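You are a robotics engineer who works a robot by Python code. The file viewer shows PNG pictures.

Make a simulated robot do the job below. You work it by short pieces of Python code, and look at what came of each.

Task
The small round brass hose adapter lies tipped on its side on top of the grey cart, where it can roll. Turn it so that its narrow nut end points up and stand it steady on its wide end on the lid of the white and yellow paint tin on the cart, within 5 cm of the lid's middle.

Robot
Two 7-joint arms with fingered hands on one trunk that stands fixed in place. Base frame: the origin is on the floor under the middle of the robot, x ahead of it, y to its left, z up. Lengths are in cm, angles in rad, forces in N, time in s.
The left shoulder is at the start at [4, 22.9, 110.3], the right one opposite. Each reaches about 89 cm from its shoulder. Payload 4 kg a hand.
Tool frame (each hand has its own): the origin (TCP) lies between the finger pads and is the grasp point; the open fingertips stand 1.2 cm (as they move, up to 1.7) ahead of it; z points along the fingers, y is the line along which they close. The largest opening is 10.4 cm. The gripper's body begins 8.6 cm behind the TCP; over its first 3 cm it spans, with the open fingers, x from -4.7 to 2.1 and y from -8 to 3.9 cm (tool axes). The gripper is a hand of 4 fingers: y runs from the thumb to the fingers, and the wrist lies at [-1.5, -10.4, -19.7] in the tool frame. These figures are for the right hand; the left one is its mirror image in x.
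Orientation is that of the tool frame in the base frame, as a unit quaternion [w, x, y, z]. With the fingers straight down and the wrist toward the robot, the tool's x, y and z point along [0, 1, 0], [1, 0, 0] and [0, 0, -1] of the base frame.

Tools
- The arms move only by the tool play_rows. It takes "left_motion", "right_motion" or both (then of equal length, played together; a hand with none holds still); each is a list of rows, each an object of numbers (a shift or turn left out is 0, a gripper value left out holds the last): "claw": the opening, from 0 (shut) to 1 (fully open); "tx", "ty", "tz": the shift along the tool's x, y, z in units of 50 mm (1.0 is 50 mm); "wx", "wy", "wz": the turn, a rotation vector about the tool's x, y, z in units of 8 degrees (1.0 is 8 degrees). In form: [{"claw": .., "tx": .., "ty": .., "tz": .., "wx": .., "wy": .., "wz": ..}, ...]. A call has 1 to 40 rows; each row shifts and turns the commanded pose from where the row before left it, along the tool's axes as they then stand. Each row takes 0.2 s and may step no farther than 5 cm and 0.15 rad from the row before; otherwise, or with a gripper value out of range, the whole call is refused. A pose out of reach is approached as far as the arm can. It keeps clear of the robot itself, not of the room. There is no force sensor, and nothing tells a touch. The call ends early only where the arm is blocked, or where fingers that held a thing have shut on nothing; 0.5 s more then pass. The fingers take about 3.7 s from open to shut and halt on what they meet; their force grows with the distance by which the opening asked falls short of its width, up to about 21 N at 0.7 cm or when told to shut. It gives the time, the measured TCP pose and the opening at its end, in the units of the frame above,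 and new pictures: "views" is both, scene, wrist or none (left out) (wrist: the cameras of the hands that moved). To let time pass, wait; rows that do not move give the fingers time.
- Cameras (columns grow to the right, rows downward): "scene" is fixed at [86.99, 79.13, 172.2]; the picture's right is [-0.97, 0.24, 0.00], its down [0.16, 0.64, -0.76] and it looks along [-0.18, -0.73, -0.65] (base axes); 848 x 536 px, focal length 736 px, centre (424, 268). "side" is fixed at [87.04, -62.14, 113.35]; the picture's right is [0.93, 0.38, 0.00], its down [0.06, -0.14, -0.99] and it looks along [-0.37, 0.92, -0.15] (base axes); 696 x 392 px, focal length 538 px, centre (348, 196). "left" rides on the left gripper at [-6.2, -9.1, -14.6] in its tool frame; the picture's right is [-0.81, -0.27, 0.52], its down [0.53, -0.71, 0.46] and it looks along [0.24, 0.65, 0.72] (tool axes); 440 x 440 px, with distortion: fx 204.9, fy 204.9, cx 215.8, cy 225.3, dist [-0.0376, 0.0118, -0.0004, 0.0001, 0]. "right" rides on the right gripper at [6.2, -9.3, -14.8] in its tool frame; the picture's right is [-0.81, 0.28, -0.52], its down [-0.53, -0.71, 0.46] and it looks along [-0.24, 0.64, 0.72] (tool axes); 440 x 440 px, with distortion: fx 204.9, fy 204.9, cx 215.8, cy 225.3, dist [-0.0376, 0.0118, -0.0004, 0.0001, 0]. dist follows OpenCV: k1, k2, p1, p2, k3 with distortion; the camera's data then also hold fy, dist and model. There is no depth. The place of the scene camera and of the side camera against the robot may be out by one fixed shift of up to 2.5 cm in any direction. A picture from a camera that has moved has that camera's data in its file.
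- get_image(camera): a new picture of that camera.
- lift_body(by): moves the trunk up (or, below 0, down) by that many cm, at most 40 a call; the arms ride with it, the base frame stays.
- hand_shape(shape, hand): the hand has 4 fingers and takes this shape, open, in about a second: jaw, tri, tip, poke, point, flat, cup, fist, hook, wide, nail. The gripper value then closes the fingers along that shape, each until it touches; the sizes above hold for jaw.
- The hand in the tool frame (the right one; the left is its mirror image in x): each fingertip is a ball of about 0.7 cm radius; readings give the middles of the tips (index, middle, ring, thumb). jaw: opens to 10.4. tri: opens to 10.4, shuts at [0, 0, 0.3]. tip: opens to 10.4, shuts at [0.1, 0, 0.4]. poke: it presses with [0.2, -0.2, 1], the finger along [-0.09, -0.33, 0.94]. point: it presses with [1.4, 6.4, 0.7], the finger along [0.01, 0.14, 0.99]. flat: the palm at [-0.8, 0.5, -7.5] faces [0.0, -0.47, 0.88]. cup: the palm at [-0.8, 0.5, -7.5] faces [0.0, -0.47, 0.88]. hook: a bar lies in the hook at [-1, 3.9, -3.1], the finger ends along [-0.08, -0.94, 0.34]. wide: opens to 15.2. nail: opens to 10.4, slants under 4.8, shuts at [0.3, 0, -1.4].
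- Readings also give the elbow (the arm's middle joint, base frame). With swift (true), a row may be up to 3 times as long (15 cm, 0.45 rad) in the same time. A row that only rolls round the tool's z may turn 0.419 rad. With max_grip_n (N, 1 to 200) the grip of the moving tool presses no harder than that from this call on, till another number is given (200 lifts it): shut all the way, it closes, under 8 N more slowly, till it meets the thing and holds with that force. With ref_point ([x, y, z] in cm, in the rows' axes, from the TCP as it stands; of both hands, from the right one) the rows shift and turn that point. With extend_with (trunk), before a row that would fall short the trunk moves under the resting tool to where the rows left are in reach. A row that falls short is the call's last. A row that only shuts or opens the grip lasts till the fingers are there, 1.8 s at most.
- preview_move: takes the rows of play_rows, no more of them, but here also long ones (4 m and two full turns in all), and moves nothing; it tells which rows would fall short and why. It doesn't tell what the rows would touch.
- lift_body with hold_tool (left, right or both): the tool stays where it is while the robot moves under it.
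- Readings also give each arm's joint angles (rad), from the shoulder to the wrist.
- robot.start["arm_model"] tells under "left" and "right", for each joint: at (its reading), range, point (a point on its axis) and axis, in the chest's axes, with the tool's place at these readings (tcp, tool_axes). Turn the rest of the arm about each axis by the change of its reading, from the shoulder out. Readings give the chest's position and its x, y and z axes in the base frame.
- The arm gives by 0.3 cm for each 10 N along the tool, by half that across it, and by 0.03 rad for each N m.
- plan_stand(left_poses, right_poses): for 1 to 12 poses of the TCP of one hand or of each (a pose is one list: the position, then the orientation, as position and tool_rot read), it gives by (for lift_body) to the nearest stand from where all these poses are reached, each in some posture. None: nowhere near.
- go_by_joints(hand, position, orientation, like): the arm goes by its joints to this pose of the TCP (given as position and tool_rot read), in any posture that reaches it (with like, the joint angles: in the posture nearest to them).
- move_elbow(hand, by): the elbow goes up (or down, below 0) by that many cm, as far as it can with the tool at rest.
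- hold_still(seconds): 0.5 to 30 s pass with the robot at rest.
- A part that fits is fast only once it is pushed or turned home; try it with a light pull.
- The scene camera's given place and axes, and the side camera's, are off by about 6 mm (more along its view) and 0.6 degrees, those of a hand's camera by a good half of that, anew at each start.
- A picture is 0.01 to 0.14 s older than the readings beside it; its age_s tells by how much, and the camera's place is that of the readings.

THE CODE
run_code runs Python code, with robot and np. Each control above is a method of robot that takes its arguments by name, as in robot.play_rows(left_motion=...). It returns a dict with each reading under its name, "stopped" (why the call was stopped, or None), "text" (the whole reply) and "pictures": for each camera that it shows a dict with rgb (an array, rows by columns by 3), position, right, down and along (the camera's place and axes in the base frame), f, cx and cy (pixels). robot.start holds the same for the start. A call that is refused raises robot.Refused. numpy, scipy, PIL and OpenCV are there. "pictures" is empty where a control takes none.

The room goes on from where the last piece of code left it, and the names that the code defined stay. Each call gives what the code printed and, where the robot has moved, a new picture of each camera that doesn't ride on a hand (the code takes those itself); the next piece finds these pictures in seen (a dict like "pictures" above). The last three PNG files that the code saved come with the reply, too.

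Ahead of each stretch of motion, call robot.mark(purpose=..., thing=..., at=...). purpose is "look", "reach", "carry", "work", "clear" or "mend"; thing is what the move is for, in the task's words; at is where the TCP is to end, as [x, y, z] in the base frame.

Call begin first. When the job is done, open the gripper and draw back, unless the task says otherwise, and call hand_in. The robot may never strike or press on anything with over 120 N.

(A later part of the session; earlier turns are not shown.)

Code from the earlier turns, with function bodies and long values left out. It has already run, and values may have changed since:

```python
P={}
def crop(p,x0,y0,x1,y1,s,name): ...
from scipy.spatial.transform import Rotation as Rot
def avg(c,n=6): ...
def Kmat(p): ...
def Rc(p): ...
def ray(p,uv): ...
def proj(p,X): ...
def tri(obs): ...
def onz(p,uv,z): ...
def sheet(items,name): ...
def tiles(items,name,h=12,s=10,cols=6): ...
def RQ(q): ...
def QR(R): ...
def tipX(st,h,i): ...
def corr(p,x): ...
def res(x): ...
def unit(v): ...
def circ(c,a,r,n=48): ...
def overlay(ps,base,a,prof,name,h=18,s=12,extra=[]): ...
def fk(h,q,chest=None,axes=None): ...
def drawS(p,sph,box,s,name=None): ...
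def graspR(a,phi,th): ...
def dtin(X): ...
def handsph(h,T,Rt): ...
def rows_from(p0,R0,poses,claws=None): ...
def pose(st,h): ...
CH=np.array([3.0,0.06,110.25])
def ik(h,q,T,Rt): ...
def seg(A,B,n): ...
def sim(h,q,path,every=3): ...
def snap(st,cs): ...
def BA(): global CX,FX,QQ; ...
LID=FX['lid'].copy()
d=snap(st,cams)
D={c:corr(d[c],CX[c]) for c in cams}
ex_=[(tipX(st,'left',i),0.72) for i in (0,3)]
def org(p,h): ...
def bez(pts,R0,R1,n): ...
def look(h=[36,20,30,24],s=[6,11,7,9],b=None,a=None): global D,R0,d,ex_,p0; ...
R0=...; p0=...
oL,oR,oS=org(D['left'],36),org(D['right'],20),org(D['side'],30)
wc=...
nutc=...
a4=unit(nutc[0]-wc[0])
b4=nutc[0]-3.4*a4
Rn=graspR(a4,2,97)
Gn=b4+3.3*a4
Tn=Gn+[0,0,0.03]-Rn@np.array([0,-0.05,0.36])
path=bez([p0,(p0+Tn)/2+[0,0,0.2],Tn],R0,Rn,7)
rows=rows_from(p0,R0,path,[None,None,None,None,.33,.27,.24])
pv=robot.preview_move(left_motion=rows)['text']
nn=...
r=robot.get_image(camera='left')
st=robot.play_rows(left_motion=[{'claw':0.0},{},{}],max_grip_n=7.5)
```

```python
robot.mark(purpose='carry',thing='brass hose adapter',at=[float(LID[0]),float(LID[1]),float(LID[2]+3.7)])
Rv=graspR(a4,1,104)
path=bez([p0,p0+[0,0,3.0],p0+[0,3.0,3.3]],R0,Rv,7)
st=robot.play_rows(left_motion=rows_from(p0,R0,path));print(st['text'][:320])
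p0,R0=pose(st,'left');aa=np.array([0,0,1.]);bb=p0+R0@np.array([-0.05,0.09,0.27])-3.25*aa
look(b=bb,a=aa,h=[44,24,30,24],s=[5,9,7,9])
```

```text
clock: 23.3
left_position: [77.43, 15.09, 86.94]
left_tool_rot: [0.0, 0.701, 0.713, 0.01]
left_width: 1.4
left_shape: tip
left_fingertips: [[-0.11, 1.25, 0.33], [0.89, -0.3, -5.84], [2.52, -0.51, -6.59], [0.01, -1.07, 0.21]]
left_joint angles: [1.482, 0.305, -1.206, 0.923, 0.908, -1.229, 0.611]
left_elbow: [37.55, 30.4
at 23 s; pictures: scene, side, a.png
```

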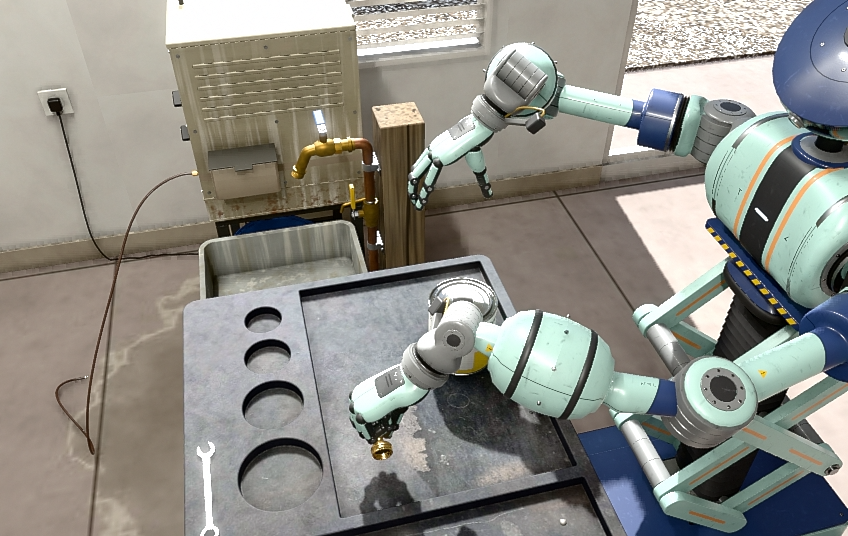

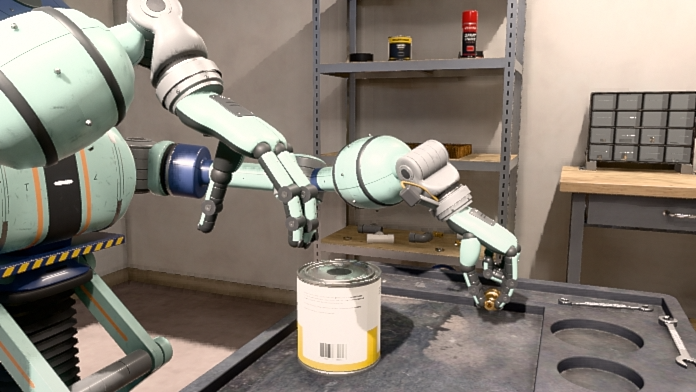

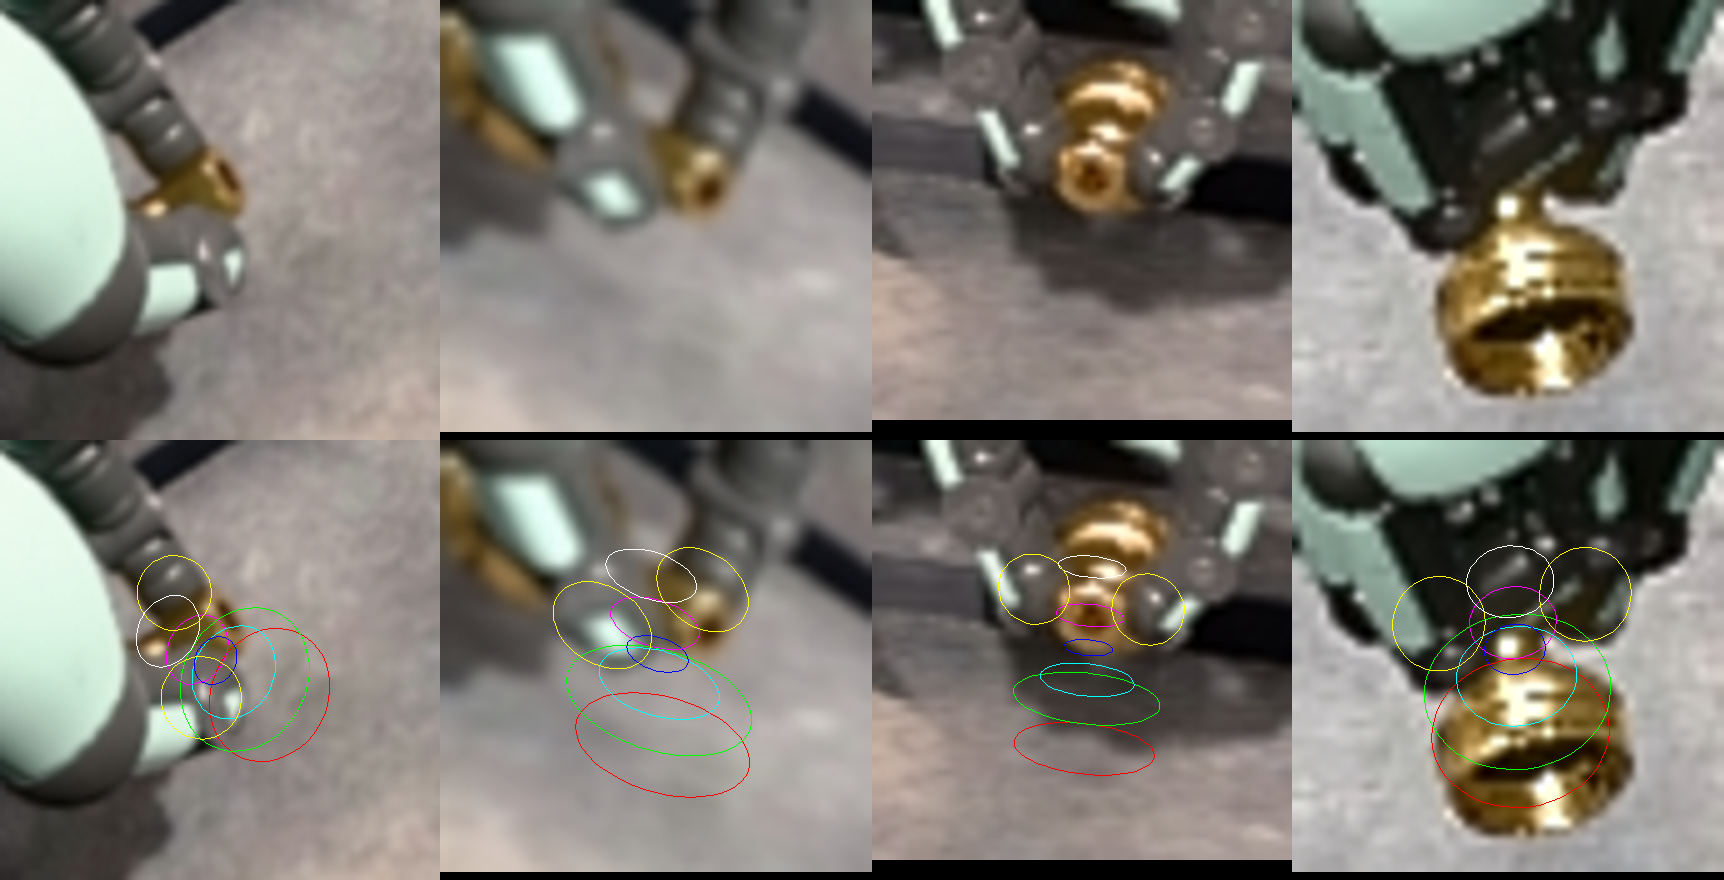

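```python
robot.mark(purpose='work',thing='brass hose adapter, let it swing wide end down',at=[float(x) for x in p0])
st=robot.play_rows(left_motion=[{'claw':0.0},{},{},{}],max_grip_n=2);print(st['text'][:320])
look(b=bb,a=aa,h=[44,24,30,24],s=[5,9,7,9])
```

```text
clock: 24.6
left_position: [77.43, 15.07, 86.94]
left_tool_rot: [0.001, 0.701, 0.713, 0.011]
left_width: 1.26
left_shape: tip
left_fingertips: [[-0.13, 1.32, 0.39], [0.77, -0.44, -5.23], [2.57, -0.57, -6.02], [0.01, -1.21, 0.27]]
left_joint angles: [1.482, 0.304, -1.206, 0.923, 0.906, -1.229, 0.611]
left_elbow: [37.55,
at 25 s; pictures: scene, side, a.png
```

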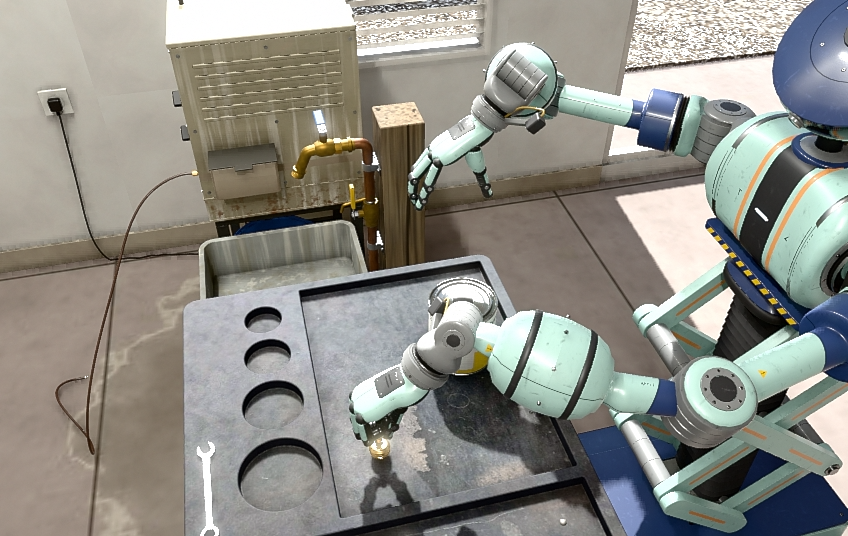

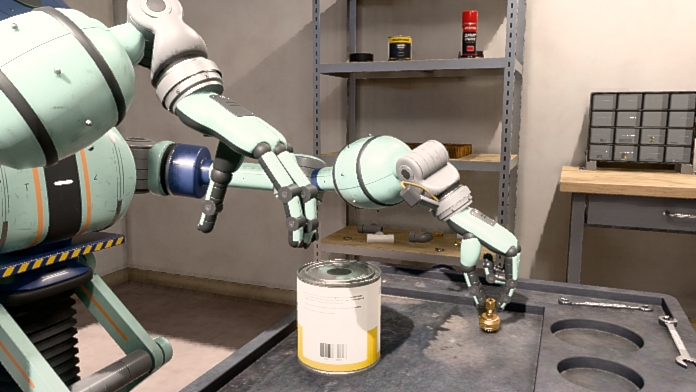

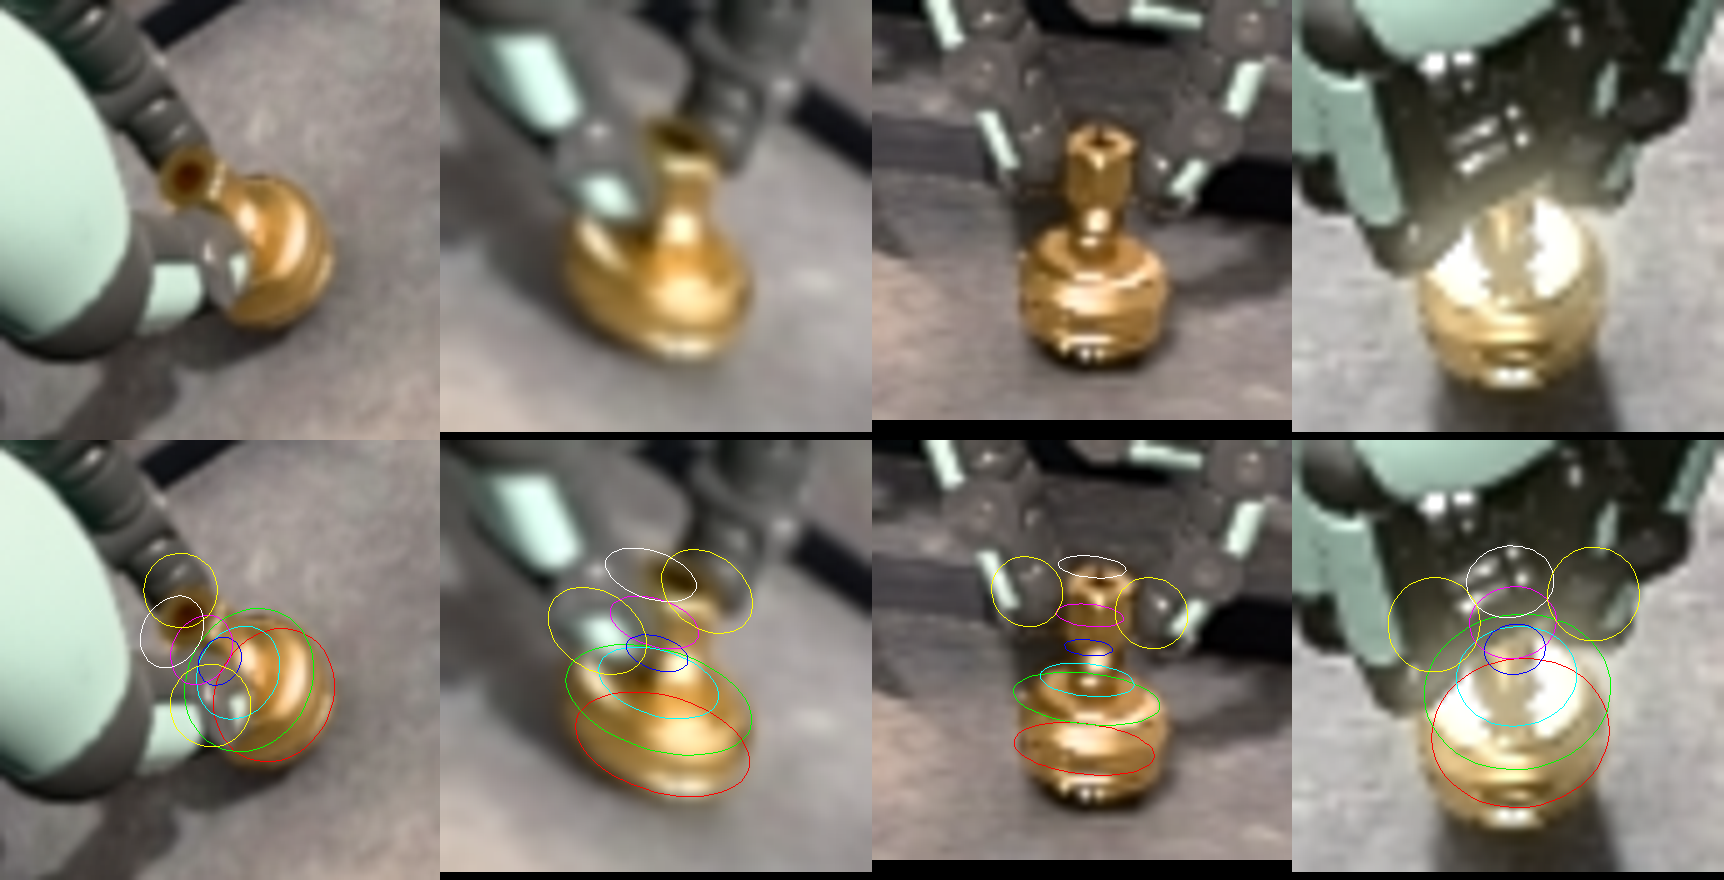

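```python
def measure(top,wid,h=[44,24,30,24],s=[5,9,7,9]):
    cs=['left','right','side','scene'];xo=np.r_[0,np.cumsum([2*a*b for a,b in zip(h,s)])]
    def T_(pts): return tri([(D[c],org(D[c],h[i])+(np.array(pts[i])-[xo[i],0])/s[i]) for i,c in enumerate(cs) if pts[i] is not None])
    t,w=T_(top),T_(wid);print(t,w);a=unit(t[0]-w[0]);print('axis',a,np.linalg.norm(t[0]-w[0]));return w[0]-0.58*a,a
b5,a5=measure([(187,176),(680,139),(1101,136),None],[(267,251),(657,289),(1093,304),(1511,293)])
prof=[(0,1.38),(1.1,1.48),(1.6,.95),(2.2,.48),(2.9,.68),(4.0,.68)]
overlay([D['left'],D['right'],D['side'],D['scene']],b5,a5,prof,'a.png',h=[28,18,24,20],s=[8,12,9,11],extra=ex_)
for X,_ in ex_:
    s=(X-b5)@a5;print(s,R0.T@(X-b5-s*a5))
print(b5)
tiles([(D[c],proj(D[c],LID)[0],c) for c in ['right','side','scene']],'b.png',h=60,s=5)
```

```text
(array([77.74835652, 14.6993278 , 87.35109875]), [array([-0.5, -0.7]), array([-0.2,  0.5]), array([-0. , -0.2])]) (array([77.64965079, 15.16214903, 83.53778828]), [array([-0.8, -0.4]), array([0.7, 0.5]), array([-0.3, -0.3]), array([0.3, 0.3])])
axis [ 0.02568748 -0.120446    0.99238748] 3.8425620406623335
3.6418411580582934 [0.15675851 1.03266066 0.02533545]
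3.6433339349107694 [ 0.29691819 -1.49739996 -0.09318157]
[77.63475205 15.2320077  82.96220354]
at 25 s; pictures: a.png, b.png
```

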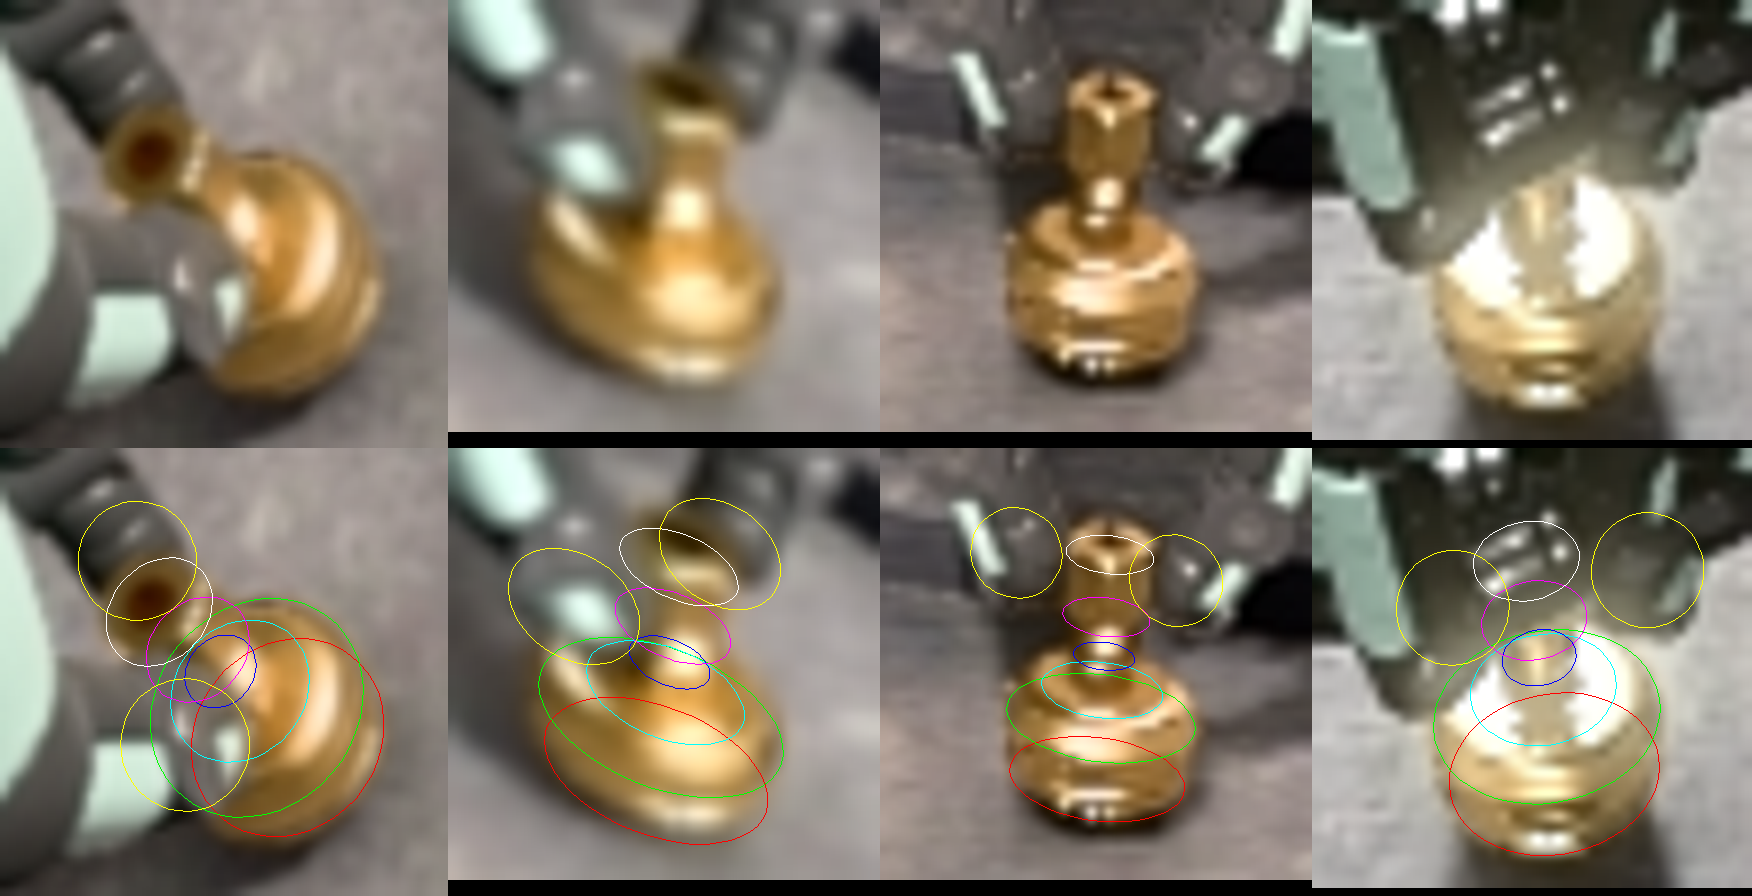

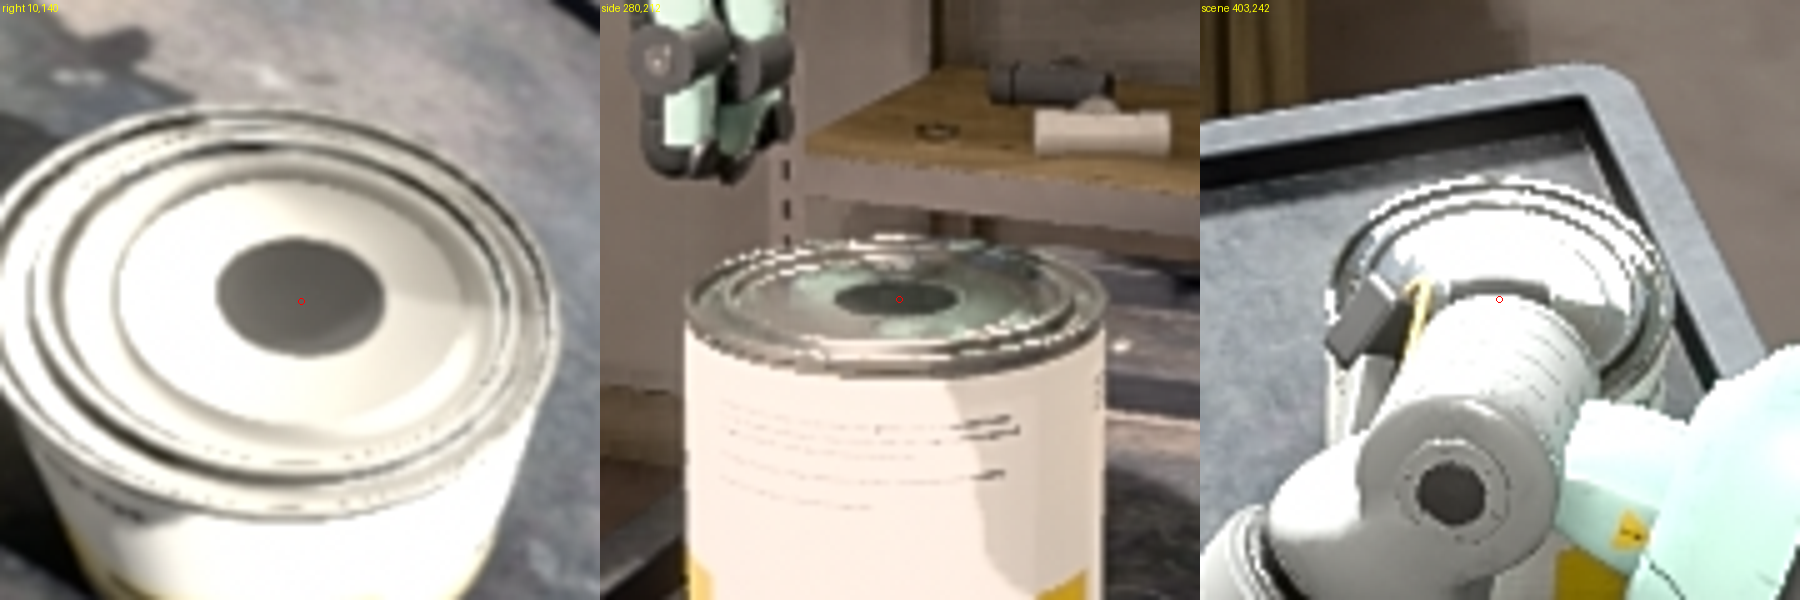

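```python
bL,aL=R0.T@(b5-p0),R0.T@a5
robot.mark(purpose='carry',thing='brass hose adapter',at=[float(LID[0]),float(LID[1]),float(LID[2]+4.0)])
st=robot.play_rows(left_motion=[{'claw':0.0},{}],max_grip_n=6);print(st['text'][:320])
look(h=[28,18,24,20],s=[8,12,9,11])
def upright(Rt,aL):
    a=Rt@aL;v=np.cross(a,[0,0,1]);return Rot.from_rotvec(unit(v)*np.arcsin(np.linalg.norm(v))).as_matrix()@Rt
Rp=Rot.from_rotvec([0,0,np.radians(-18)]).as_matrix()@upright(R0,aL)
Tp=LID-Rp@bL
path=bez([p0,p0+[-2,-0.5,16],Tp+[2,2,9],Tp+[0,0,1.6]],R0,Rp,18)
pr,Rr=pose(st,'right');rs=handsph('right',pr,Rr)+[('idx',pr+Rr@np.array([1.3,4,-3]),2)]
for T_,R__ in path:
    print(T_.round(1),'adapter-tin',round(dtin(T_+R__@bL),1),'hand-tin',round(min(dtin(X)-r for n,X,r in handsph('left',T_,R__)),1),'hands',round(min(np.linalg.norm(X-Y)-r-q for n,X,r in handsph('left',T_,R__) for m,Y,q in rs),1))
rows=rows_from(p0,R0,path);print(robot.preview_move(left_motion=rows)['text'])
CH[2]=103.2;CH[0]=2.8;sim('left',st['left_joint angles'],path)
```

```text
clock: 25.7
left_position: [77.43, 15.08, 86.94]
left_tool_rot: [0.001, 0.701, 0.713, 0.011]
left_width: 1.06
left_shape: tip
left_fingertips: [[-0.12, 1.23, 0.4], [0.78, -0.34, -5.64], [2.49, -0.56, -6.46], [-0.02, -1.15, 0.33]]
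left_joint angles: [1.482, 0.304, -1.206, 0.923, 0.906, -1.229, 0.611]
left_elbow: [37.55,
[77.4 15.1 87.3] adapter-tin 18.0 hand-tin 8.5 hands 20.1
[77.2 15.  88.4] adapter-tin 17.8 hand-tin 9.4 hands 20.0
[76.9 14.8 90. ] adapter-tin 17.4 hand-tin 10.8 hands 19.9
[76.3 14.4 92.1] adapter-tin 16.7 hand-tin 12.5 hands 19.8
[75.4 13.7 94.4] adapter-tin 15.6 hand-tin 14.6 hands 19.7
[74.2 12.7 96.7] adapter-tin 14.0 hand-tin 16.6 hands 19.5
[72.7 11.3 98.8] adapter-tin 11.9 hand-tin 15.8 hands 17.4
[ 70.9   9.6 100.6] adapter-tin 9.8 hand-tin 14.7 hands 15.0
[ 69.    7.8 101.9] adapter-tin 7.8 hand-tin 13.5 hands 12.6
[ 67.1   5.9 102.7] adapter-tin 6.2 hand-tin 12.5 hands 10.3
[ 65.3   4.1 103. ] adapter-tin 5.2 hand-tin 11.5 hands 8.3
[ 63.8   2.6 102.8] adapter-tin 4.8 hand-tin 10.6 hands 6.6
[ 62.6   1.4 102.2] adapter-tin 4.3 hand-tin 9.7 hands 5.3
[ 61.7   0.5 101.5] adapter-tin 3.5 hand-tin 8.8 hands 4.6
[ 6.110e+01 -1.000e-01  1.007e+02] adapter-tin 2.7 hand-tin 8.0 hands 4.3
[ 60.8  -0.4 100. ] adapter-tin 2.0 hand-tin 7.3 hands 4.3
[60.6 -0.6 99.5] adapter-tin 1.6 hand-tin 6.8 hands 4.3
[60.6 -0.6 99.3] adapter-tin 1.4 hand-tin 6.6 hands 4.4
every row is in reach
left fingertips at the last pose, as now bent (base frame): [[61.9, -1.1, 98.9], [60.6, 0.9, 104.7], [61.0, 2.6, 105.4], [59.8, -0.3, 98.9]]
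2 [76.9 14.8 90. ] [ 1.52  0.31 -1.19  0.95  0.94 -1.27  0.59] elb [ 39.  31. 102.] W [ 66.  16. 110.] tin 10.8
5 [74.2 12.7 96.7] [ 1.6   0.33 -1.15  1.05  1.   -1.39  0.59] elb [ 39.  32. 105.] W [ 64.  15. 116.] tin 16.6
8 [ 69.    7.8 101.9] [ 1.65  0.33 -1.11  1.24  1.06 -1.51  0.68] elb [ 39.  32. 107.] W [ 59.  12. 121.] tin 13.5
11 [ 63.8   2.6 102.8] [ 1.65  0.32 -1.08  1.42  1.09 -1.56  0.8 ] elb [ 39.  31. 107.] W [ 54.   8. 122.] tin 10.6
14 [ 6.110e+01 -1.000e-01  1.007e+02] [ 1.6   0.32 -1.09  1.54  1.08 -1.55  0.86] elb [ 39.  31. 105.] W [ 51.   6. 120.] tin 8.0
17 [60.6 -0.6 99.3] [ 1.57  0.33 -1.09  1.57  1.07 -1.53  0.87] elb [ 39.  32. 104.] W [ 51.   6. 118.] tin 6.6
at 26 s; pictures: scene, side, a.png
```

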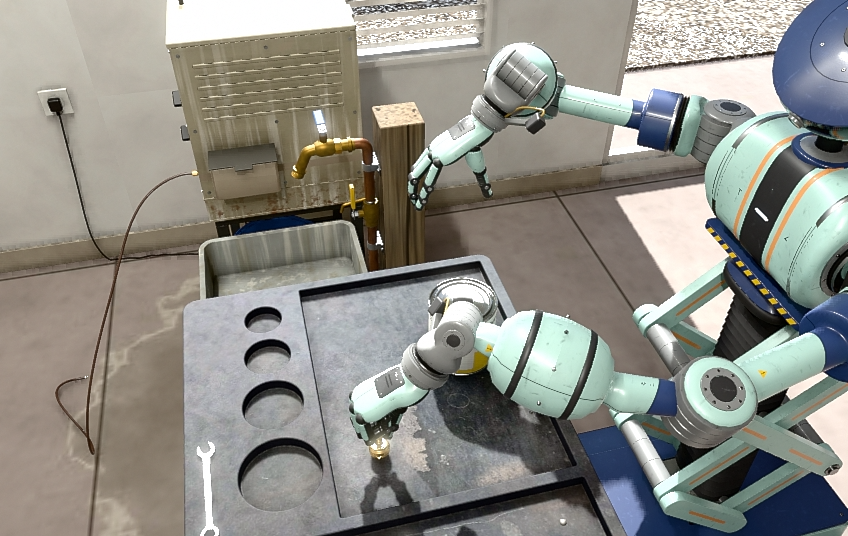

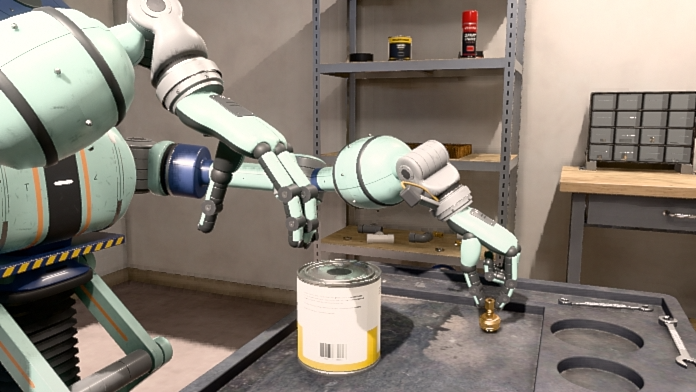

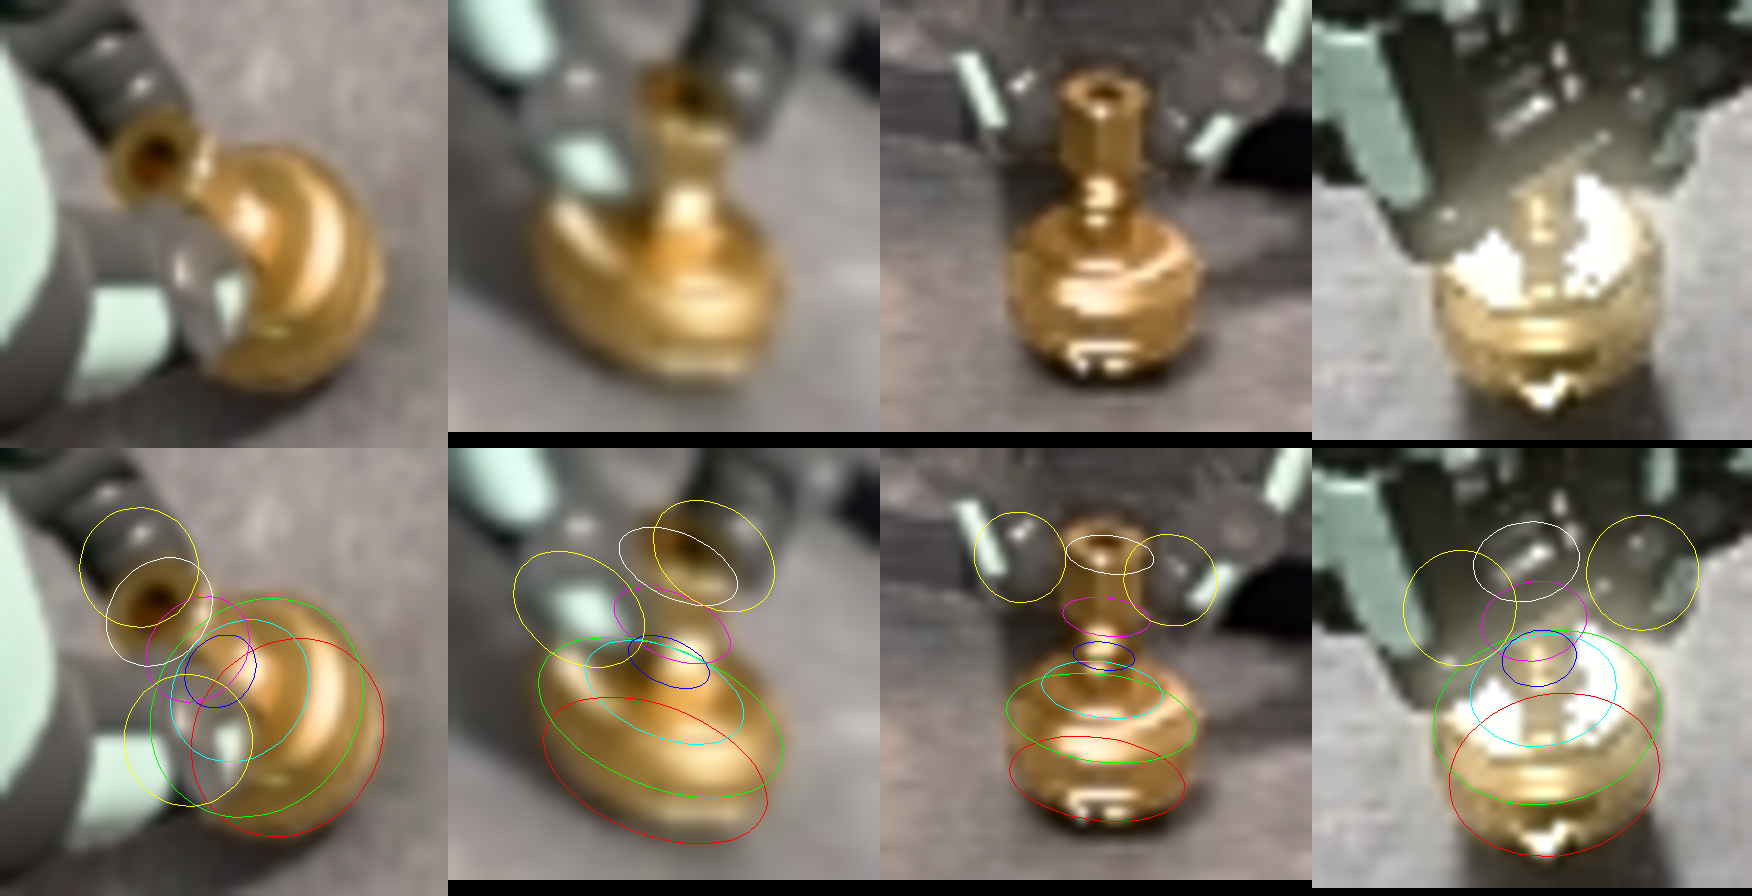

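```python
aL=R0.T@unit([-0.003,-0.12,0.99]);bL=R0.T@(b5+[0.06,0,0]-p0)
Rp=Rot.from_rotvec([0,0,np.radians(-22)]).as_matrix()@upright(R0,aL)
Tp=LID-Rp@bL
path=bez([p0,p0+[-2,-0.5,15],Tp+[2,2,7.5],Tp+[0,0,1.4]],R0,Rp,16)
rows=rows_from(p0,R0,path)
assert robot.preview_move(left_motion=rows)['text'].startswith('every')
st=robot.play_rows(left_motion=rows);print(st['text'][:320],Tp)
look(h=[36,44,36,30],s=[6,5,6,7]);print(p0+R0@bL,R0@aL)
```

```text
clock: 29.2
left_position: [61.0, -0.62, 99.04]
left_tool_rot: [0.032, 0.823, 0.566, -0.039]
left_width: 1.05
left_shape: tip
left_fingertips: [[-0.11, 1.26, 0.36], [0.82, -0.34, -5.78], [2.5, -0.58, -6.6], [0.03, -0.95, 0.33]]
left_joint angles: [1.564, 0.323, -1.087, 1.525, 1.124, -1.513, 0.77]
left_elbow: [37.46, 31 [60.67812497 -0.64821028 97.75354344]
[61.10740312 -0.99155724 95.06929799] [ 0.00104115 -0.00681738  0.99997622]
at 29 s; pictures: scene, side, a.png
```

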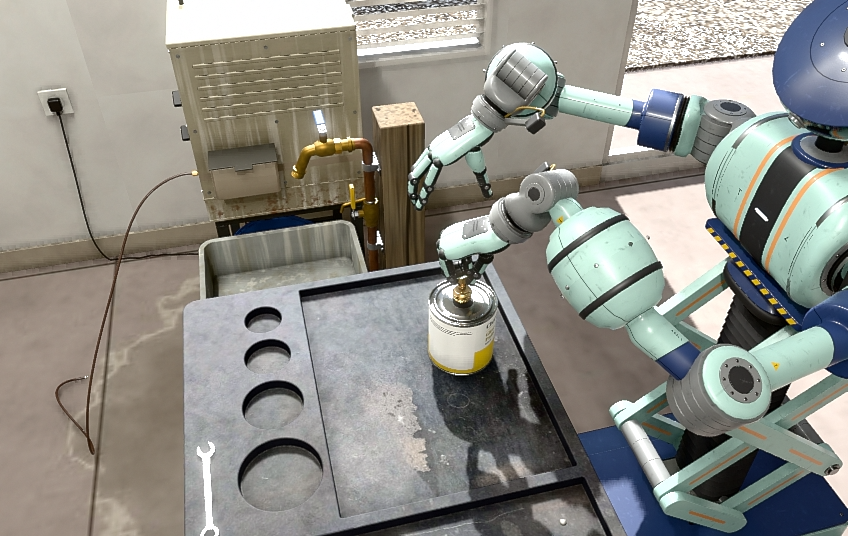

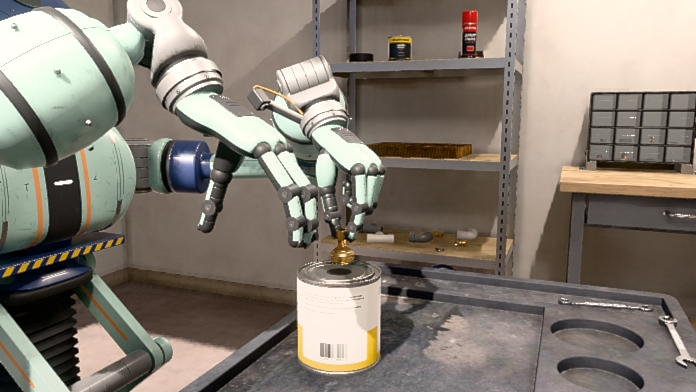

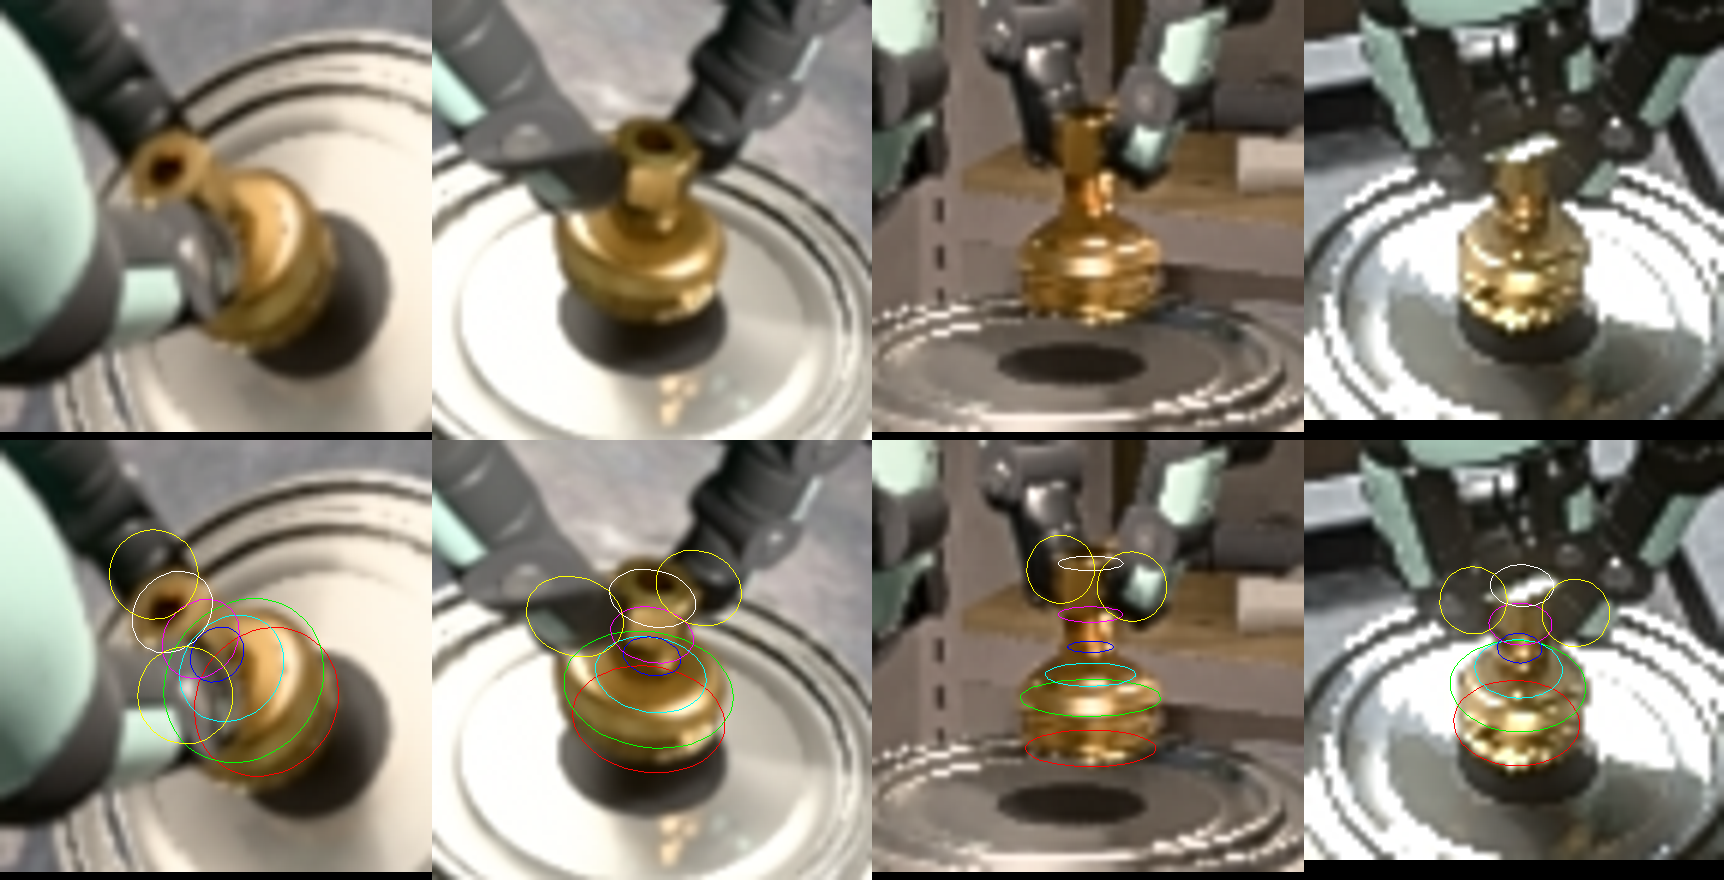

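```python
bb,aa=p0+R0@bL,R0@aL;hh=[36,44,36,30];ss=[6,5,6,7]
b6,a6=measure([(169,168),(656,141),(1090,112),None],[(248,262),(641,258),(1090,280),(1522,268)],hh,ss)
cs=['left','right','side','scene'];xo=np.r_[0,np.cumsum([2*a*b for a,b in zip(hh,ss)])]
lidm=tri([(D[c],org(D[c],hh[i])+(np.array(pt)-[xo[i],0])/ss[i]) for i,(c,pt) in enumerate(zip(cs,[(311,293),(642,319),(1072,363),(1526,320)]))])
print(b6,a6,lidm)
dv=lidm[0]-b6;print(dv)
if np.linalg.norm(dv[:2])<0.8 and 1.0<-dv[2]<1.5 and a6[2]>0.995:
    path=bez([p0,p0+dv*[1,1,0.4],p0+dv+[0,0,-0.03]],R0,R0,5)
    st=robot.play_rows(left_motion=rows_from(p0,R0,path));print(st['text'][:320],path[-1][0])
    look(h=hh,s=ss,b=lidm[0],a=np.array([0,0,1.]))
```

```text
(array([61.12263448, -1.01449661, 99.34722247]), [array([-0.9, -0.7]), array([-0.4,  1.4]), array([ 0.2, -0.3])]) (array([61.03788735, -0.79699625, 95.64512853]), [array([-0.1, -0.5]), array([-0.1,  0.3]), array([ 0.2, -0.2]), array([0.1, 0.1])])
axis [ 0.02284631 -0.05863419  0.99801807] 3.709445779543008
[61.02463649 -0.76298842 95.06627805] [ 0.02284631 -0.05863419  0.99801807] (array([60.74673884, -1.08402194, 93.81922083]), [array([-1. , -0.3]), array([0.4, 0.6]), array([0.2, 0.2]), array([ 0.5, -0.2])])
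[-0.27789765 -0.32103352 -1.24705722]
clock: 31.3
left_position: [60.53, -0.92, 97.86]
left_tool_rot: [0.032, 0.823, 0.566, -0.039]
left_width: 0.86
left_shape: tip
left_fingertips: [[-0.2, 1.26, 0.4], [0.82, -0.34, -5.78], [2.5, -0.58, -6.6], [0.03, -1.12, 0.3]]
left_joint angles: [1.543, 0.328, -1.094, 1.553, 1.107, -1.504, 0.789]
left_elbow: [37.52, 31. [60.72210235 -0.94103352 97.76294278]
at 31 s; pictures: scene, side, a.png
```

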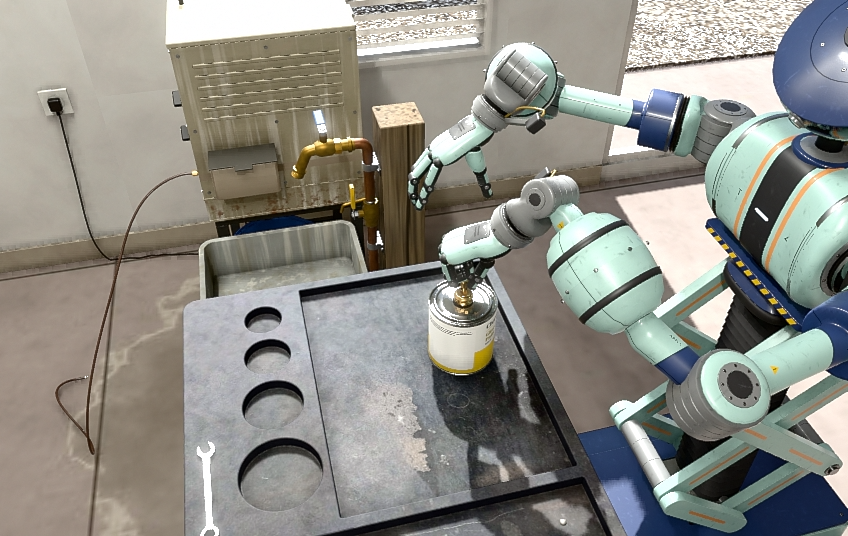

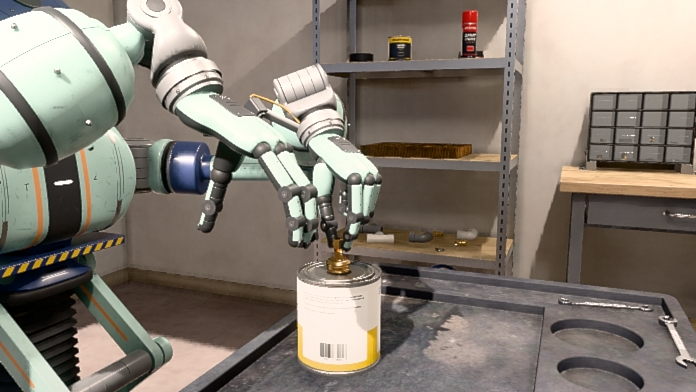

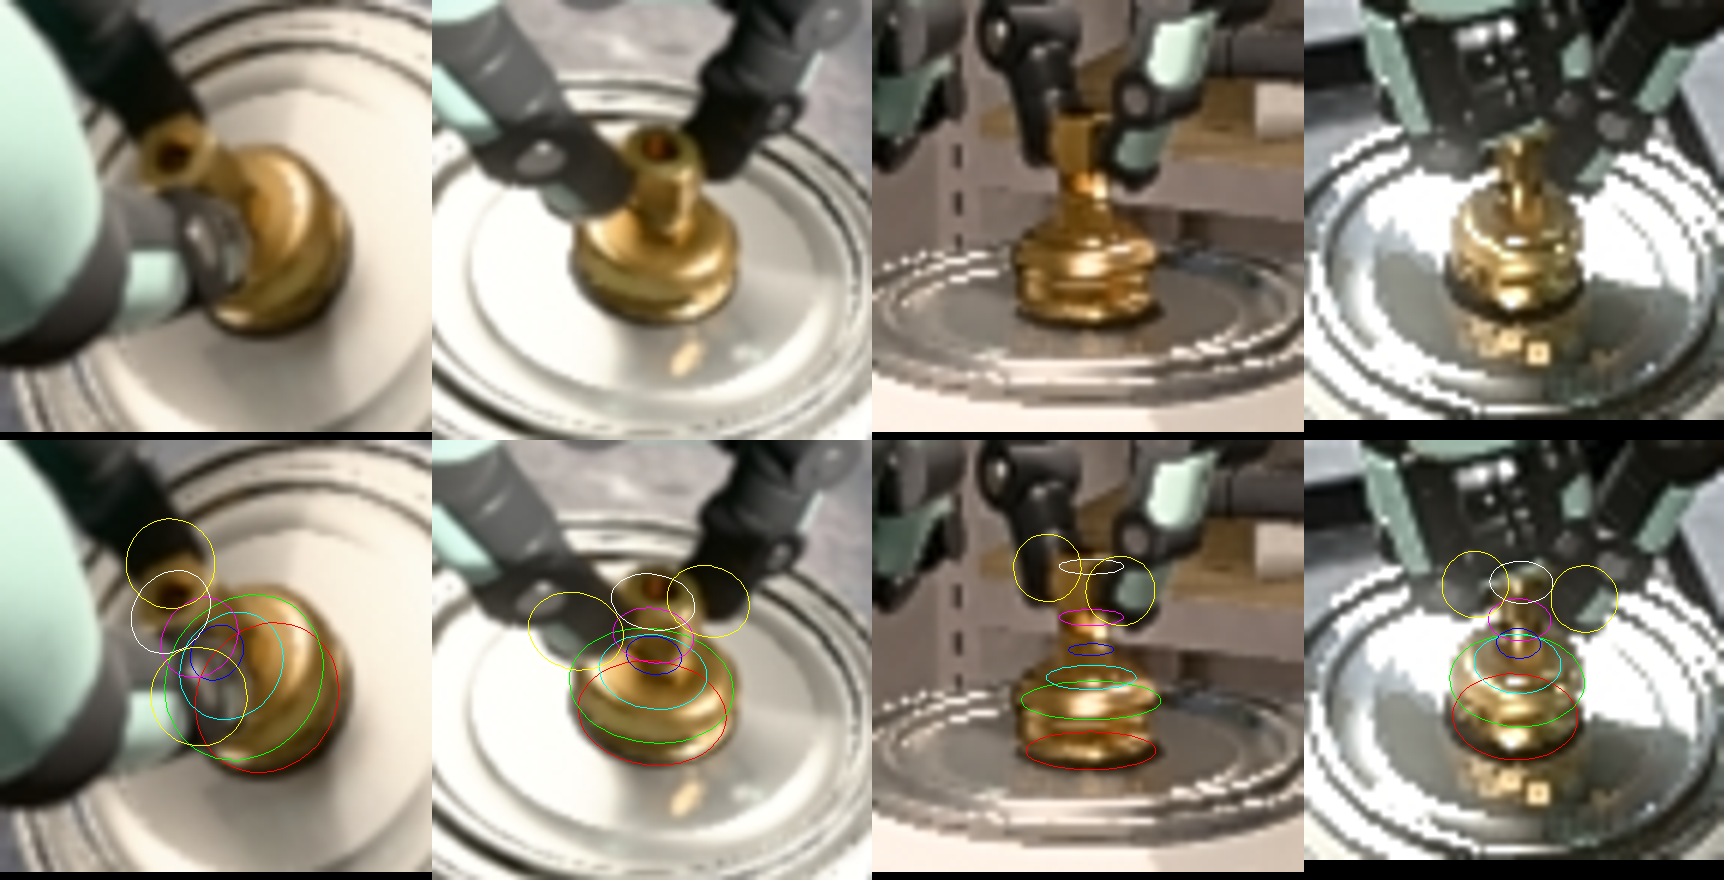

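```python
end=p0+[-1,8,11]
robot.mark(purpose='clear',thing='brass hose adapter',at=[float(x) for x in end])
path=bez([p0,p0+[0,0.5,7],end],R0,R0,9)
rows=[{'claw':0.3},{}]+rows_from(p0,R0,path,np.linspace(.35,.8,9))
assert robot.preview_move(left_motion=rows)['text'].startswith('every')
st=robot.play_rows(left_motion=rows);print(st['text'][:320],st['stopped'])
bb,aa=lidm[0],np.array([0,0,1.])
look(h=hh,s=ss,b=bb,a=aa)
sheet([(P['side'],280,225,400,385,5),(d['side'],280,225,400,385,5)],'b.png')
```

```text
clock: 35.4
left_position: [59.49, 7.16, 108.73]
left_tool_rot: [0.032, 0.823, 0.566, -0.039]
left_width: 8.35
left_shape: tip
left_fingertips: [[-0.02, 4.91, 0.4], [0.83, -0.33, -4.78], [2.56, -0.63, -5.51], [-0.01, -4.89, 0.32]]
left_joint angles: [1.709, 0.442, -0.977, 1.496, 1.288, -1.651, 0.651]
left_elbow: [35.69 None
at 35 s; pictures: scene, side, a.png, b.png
```

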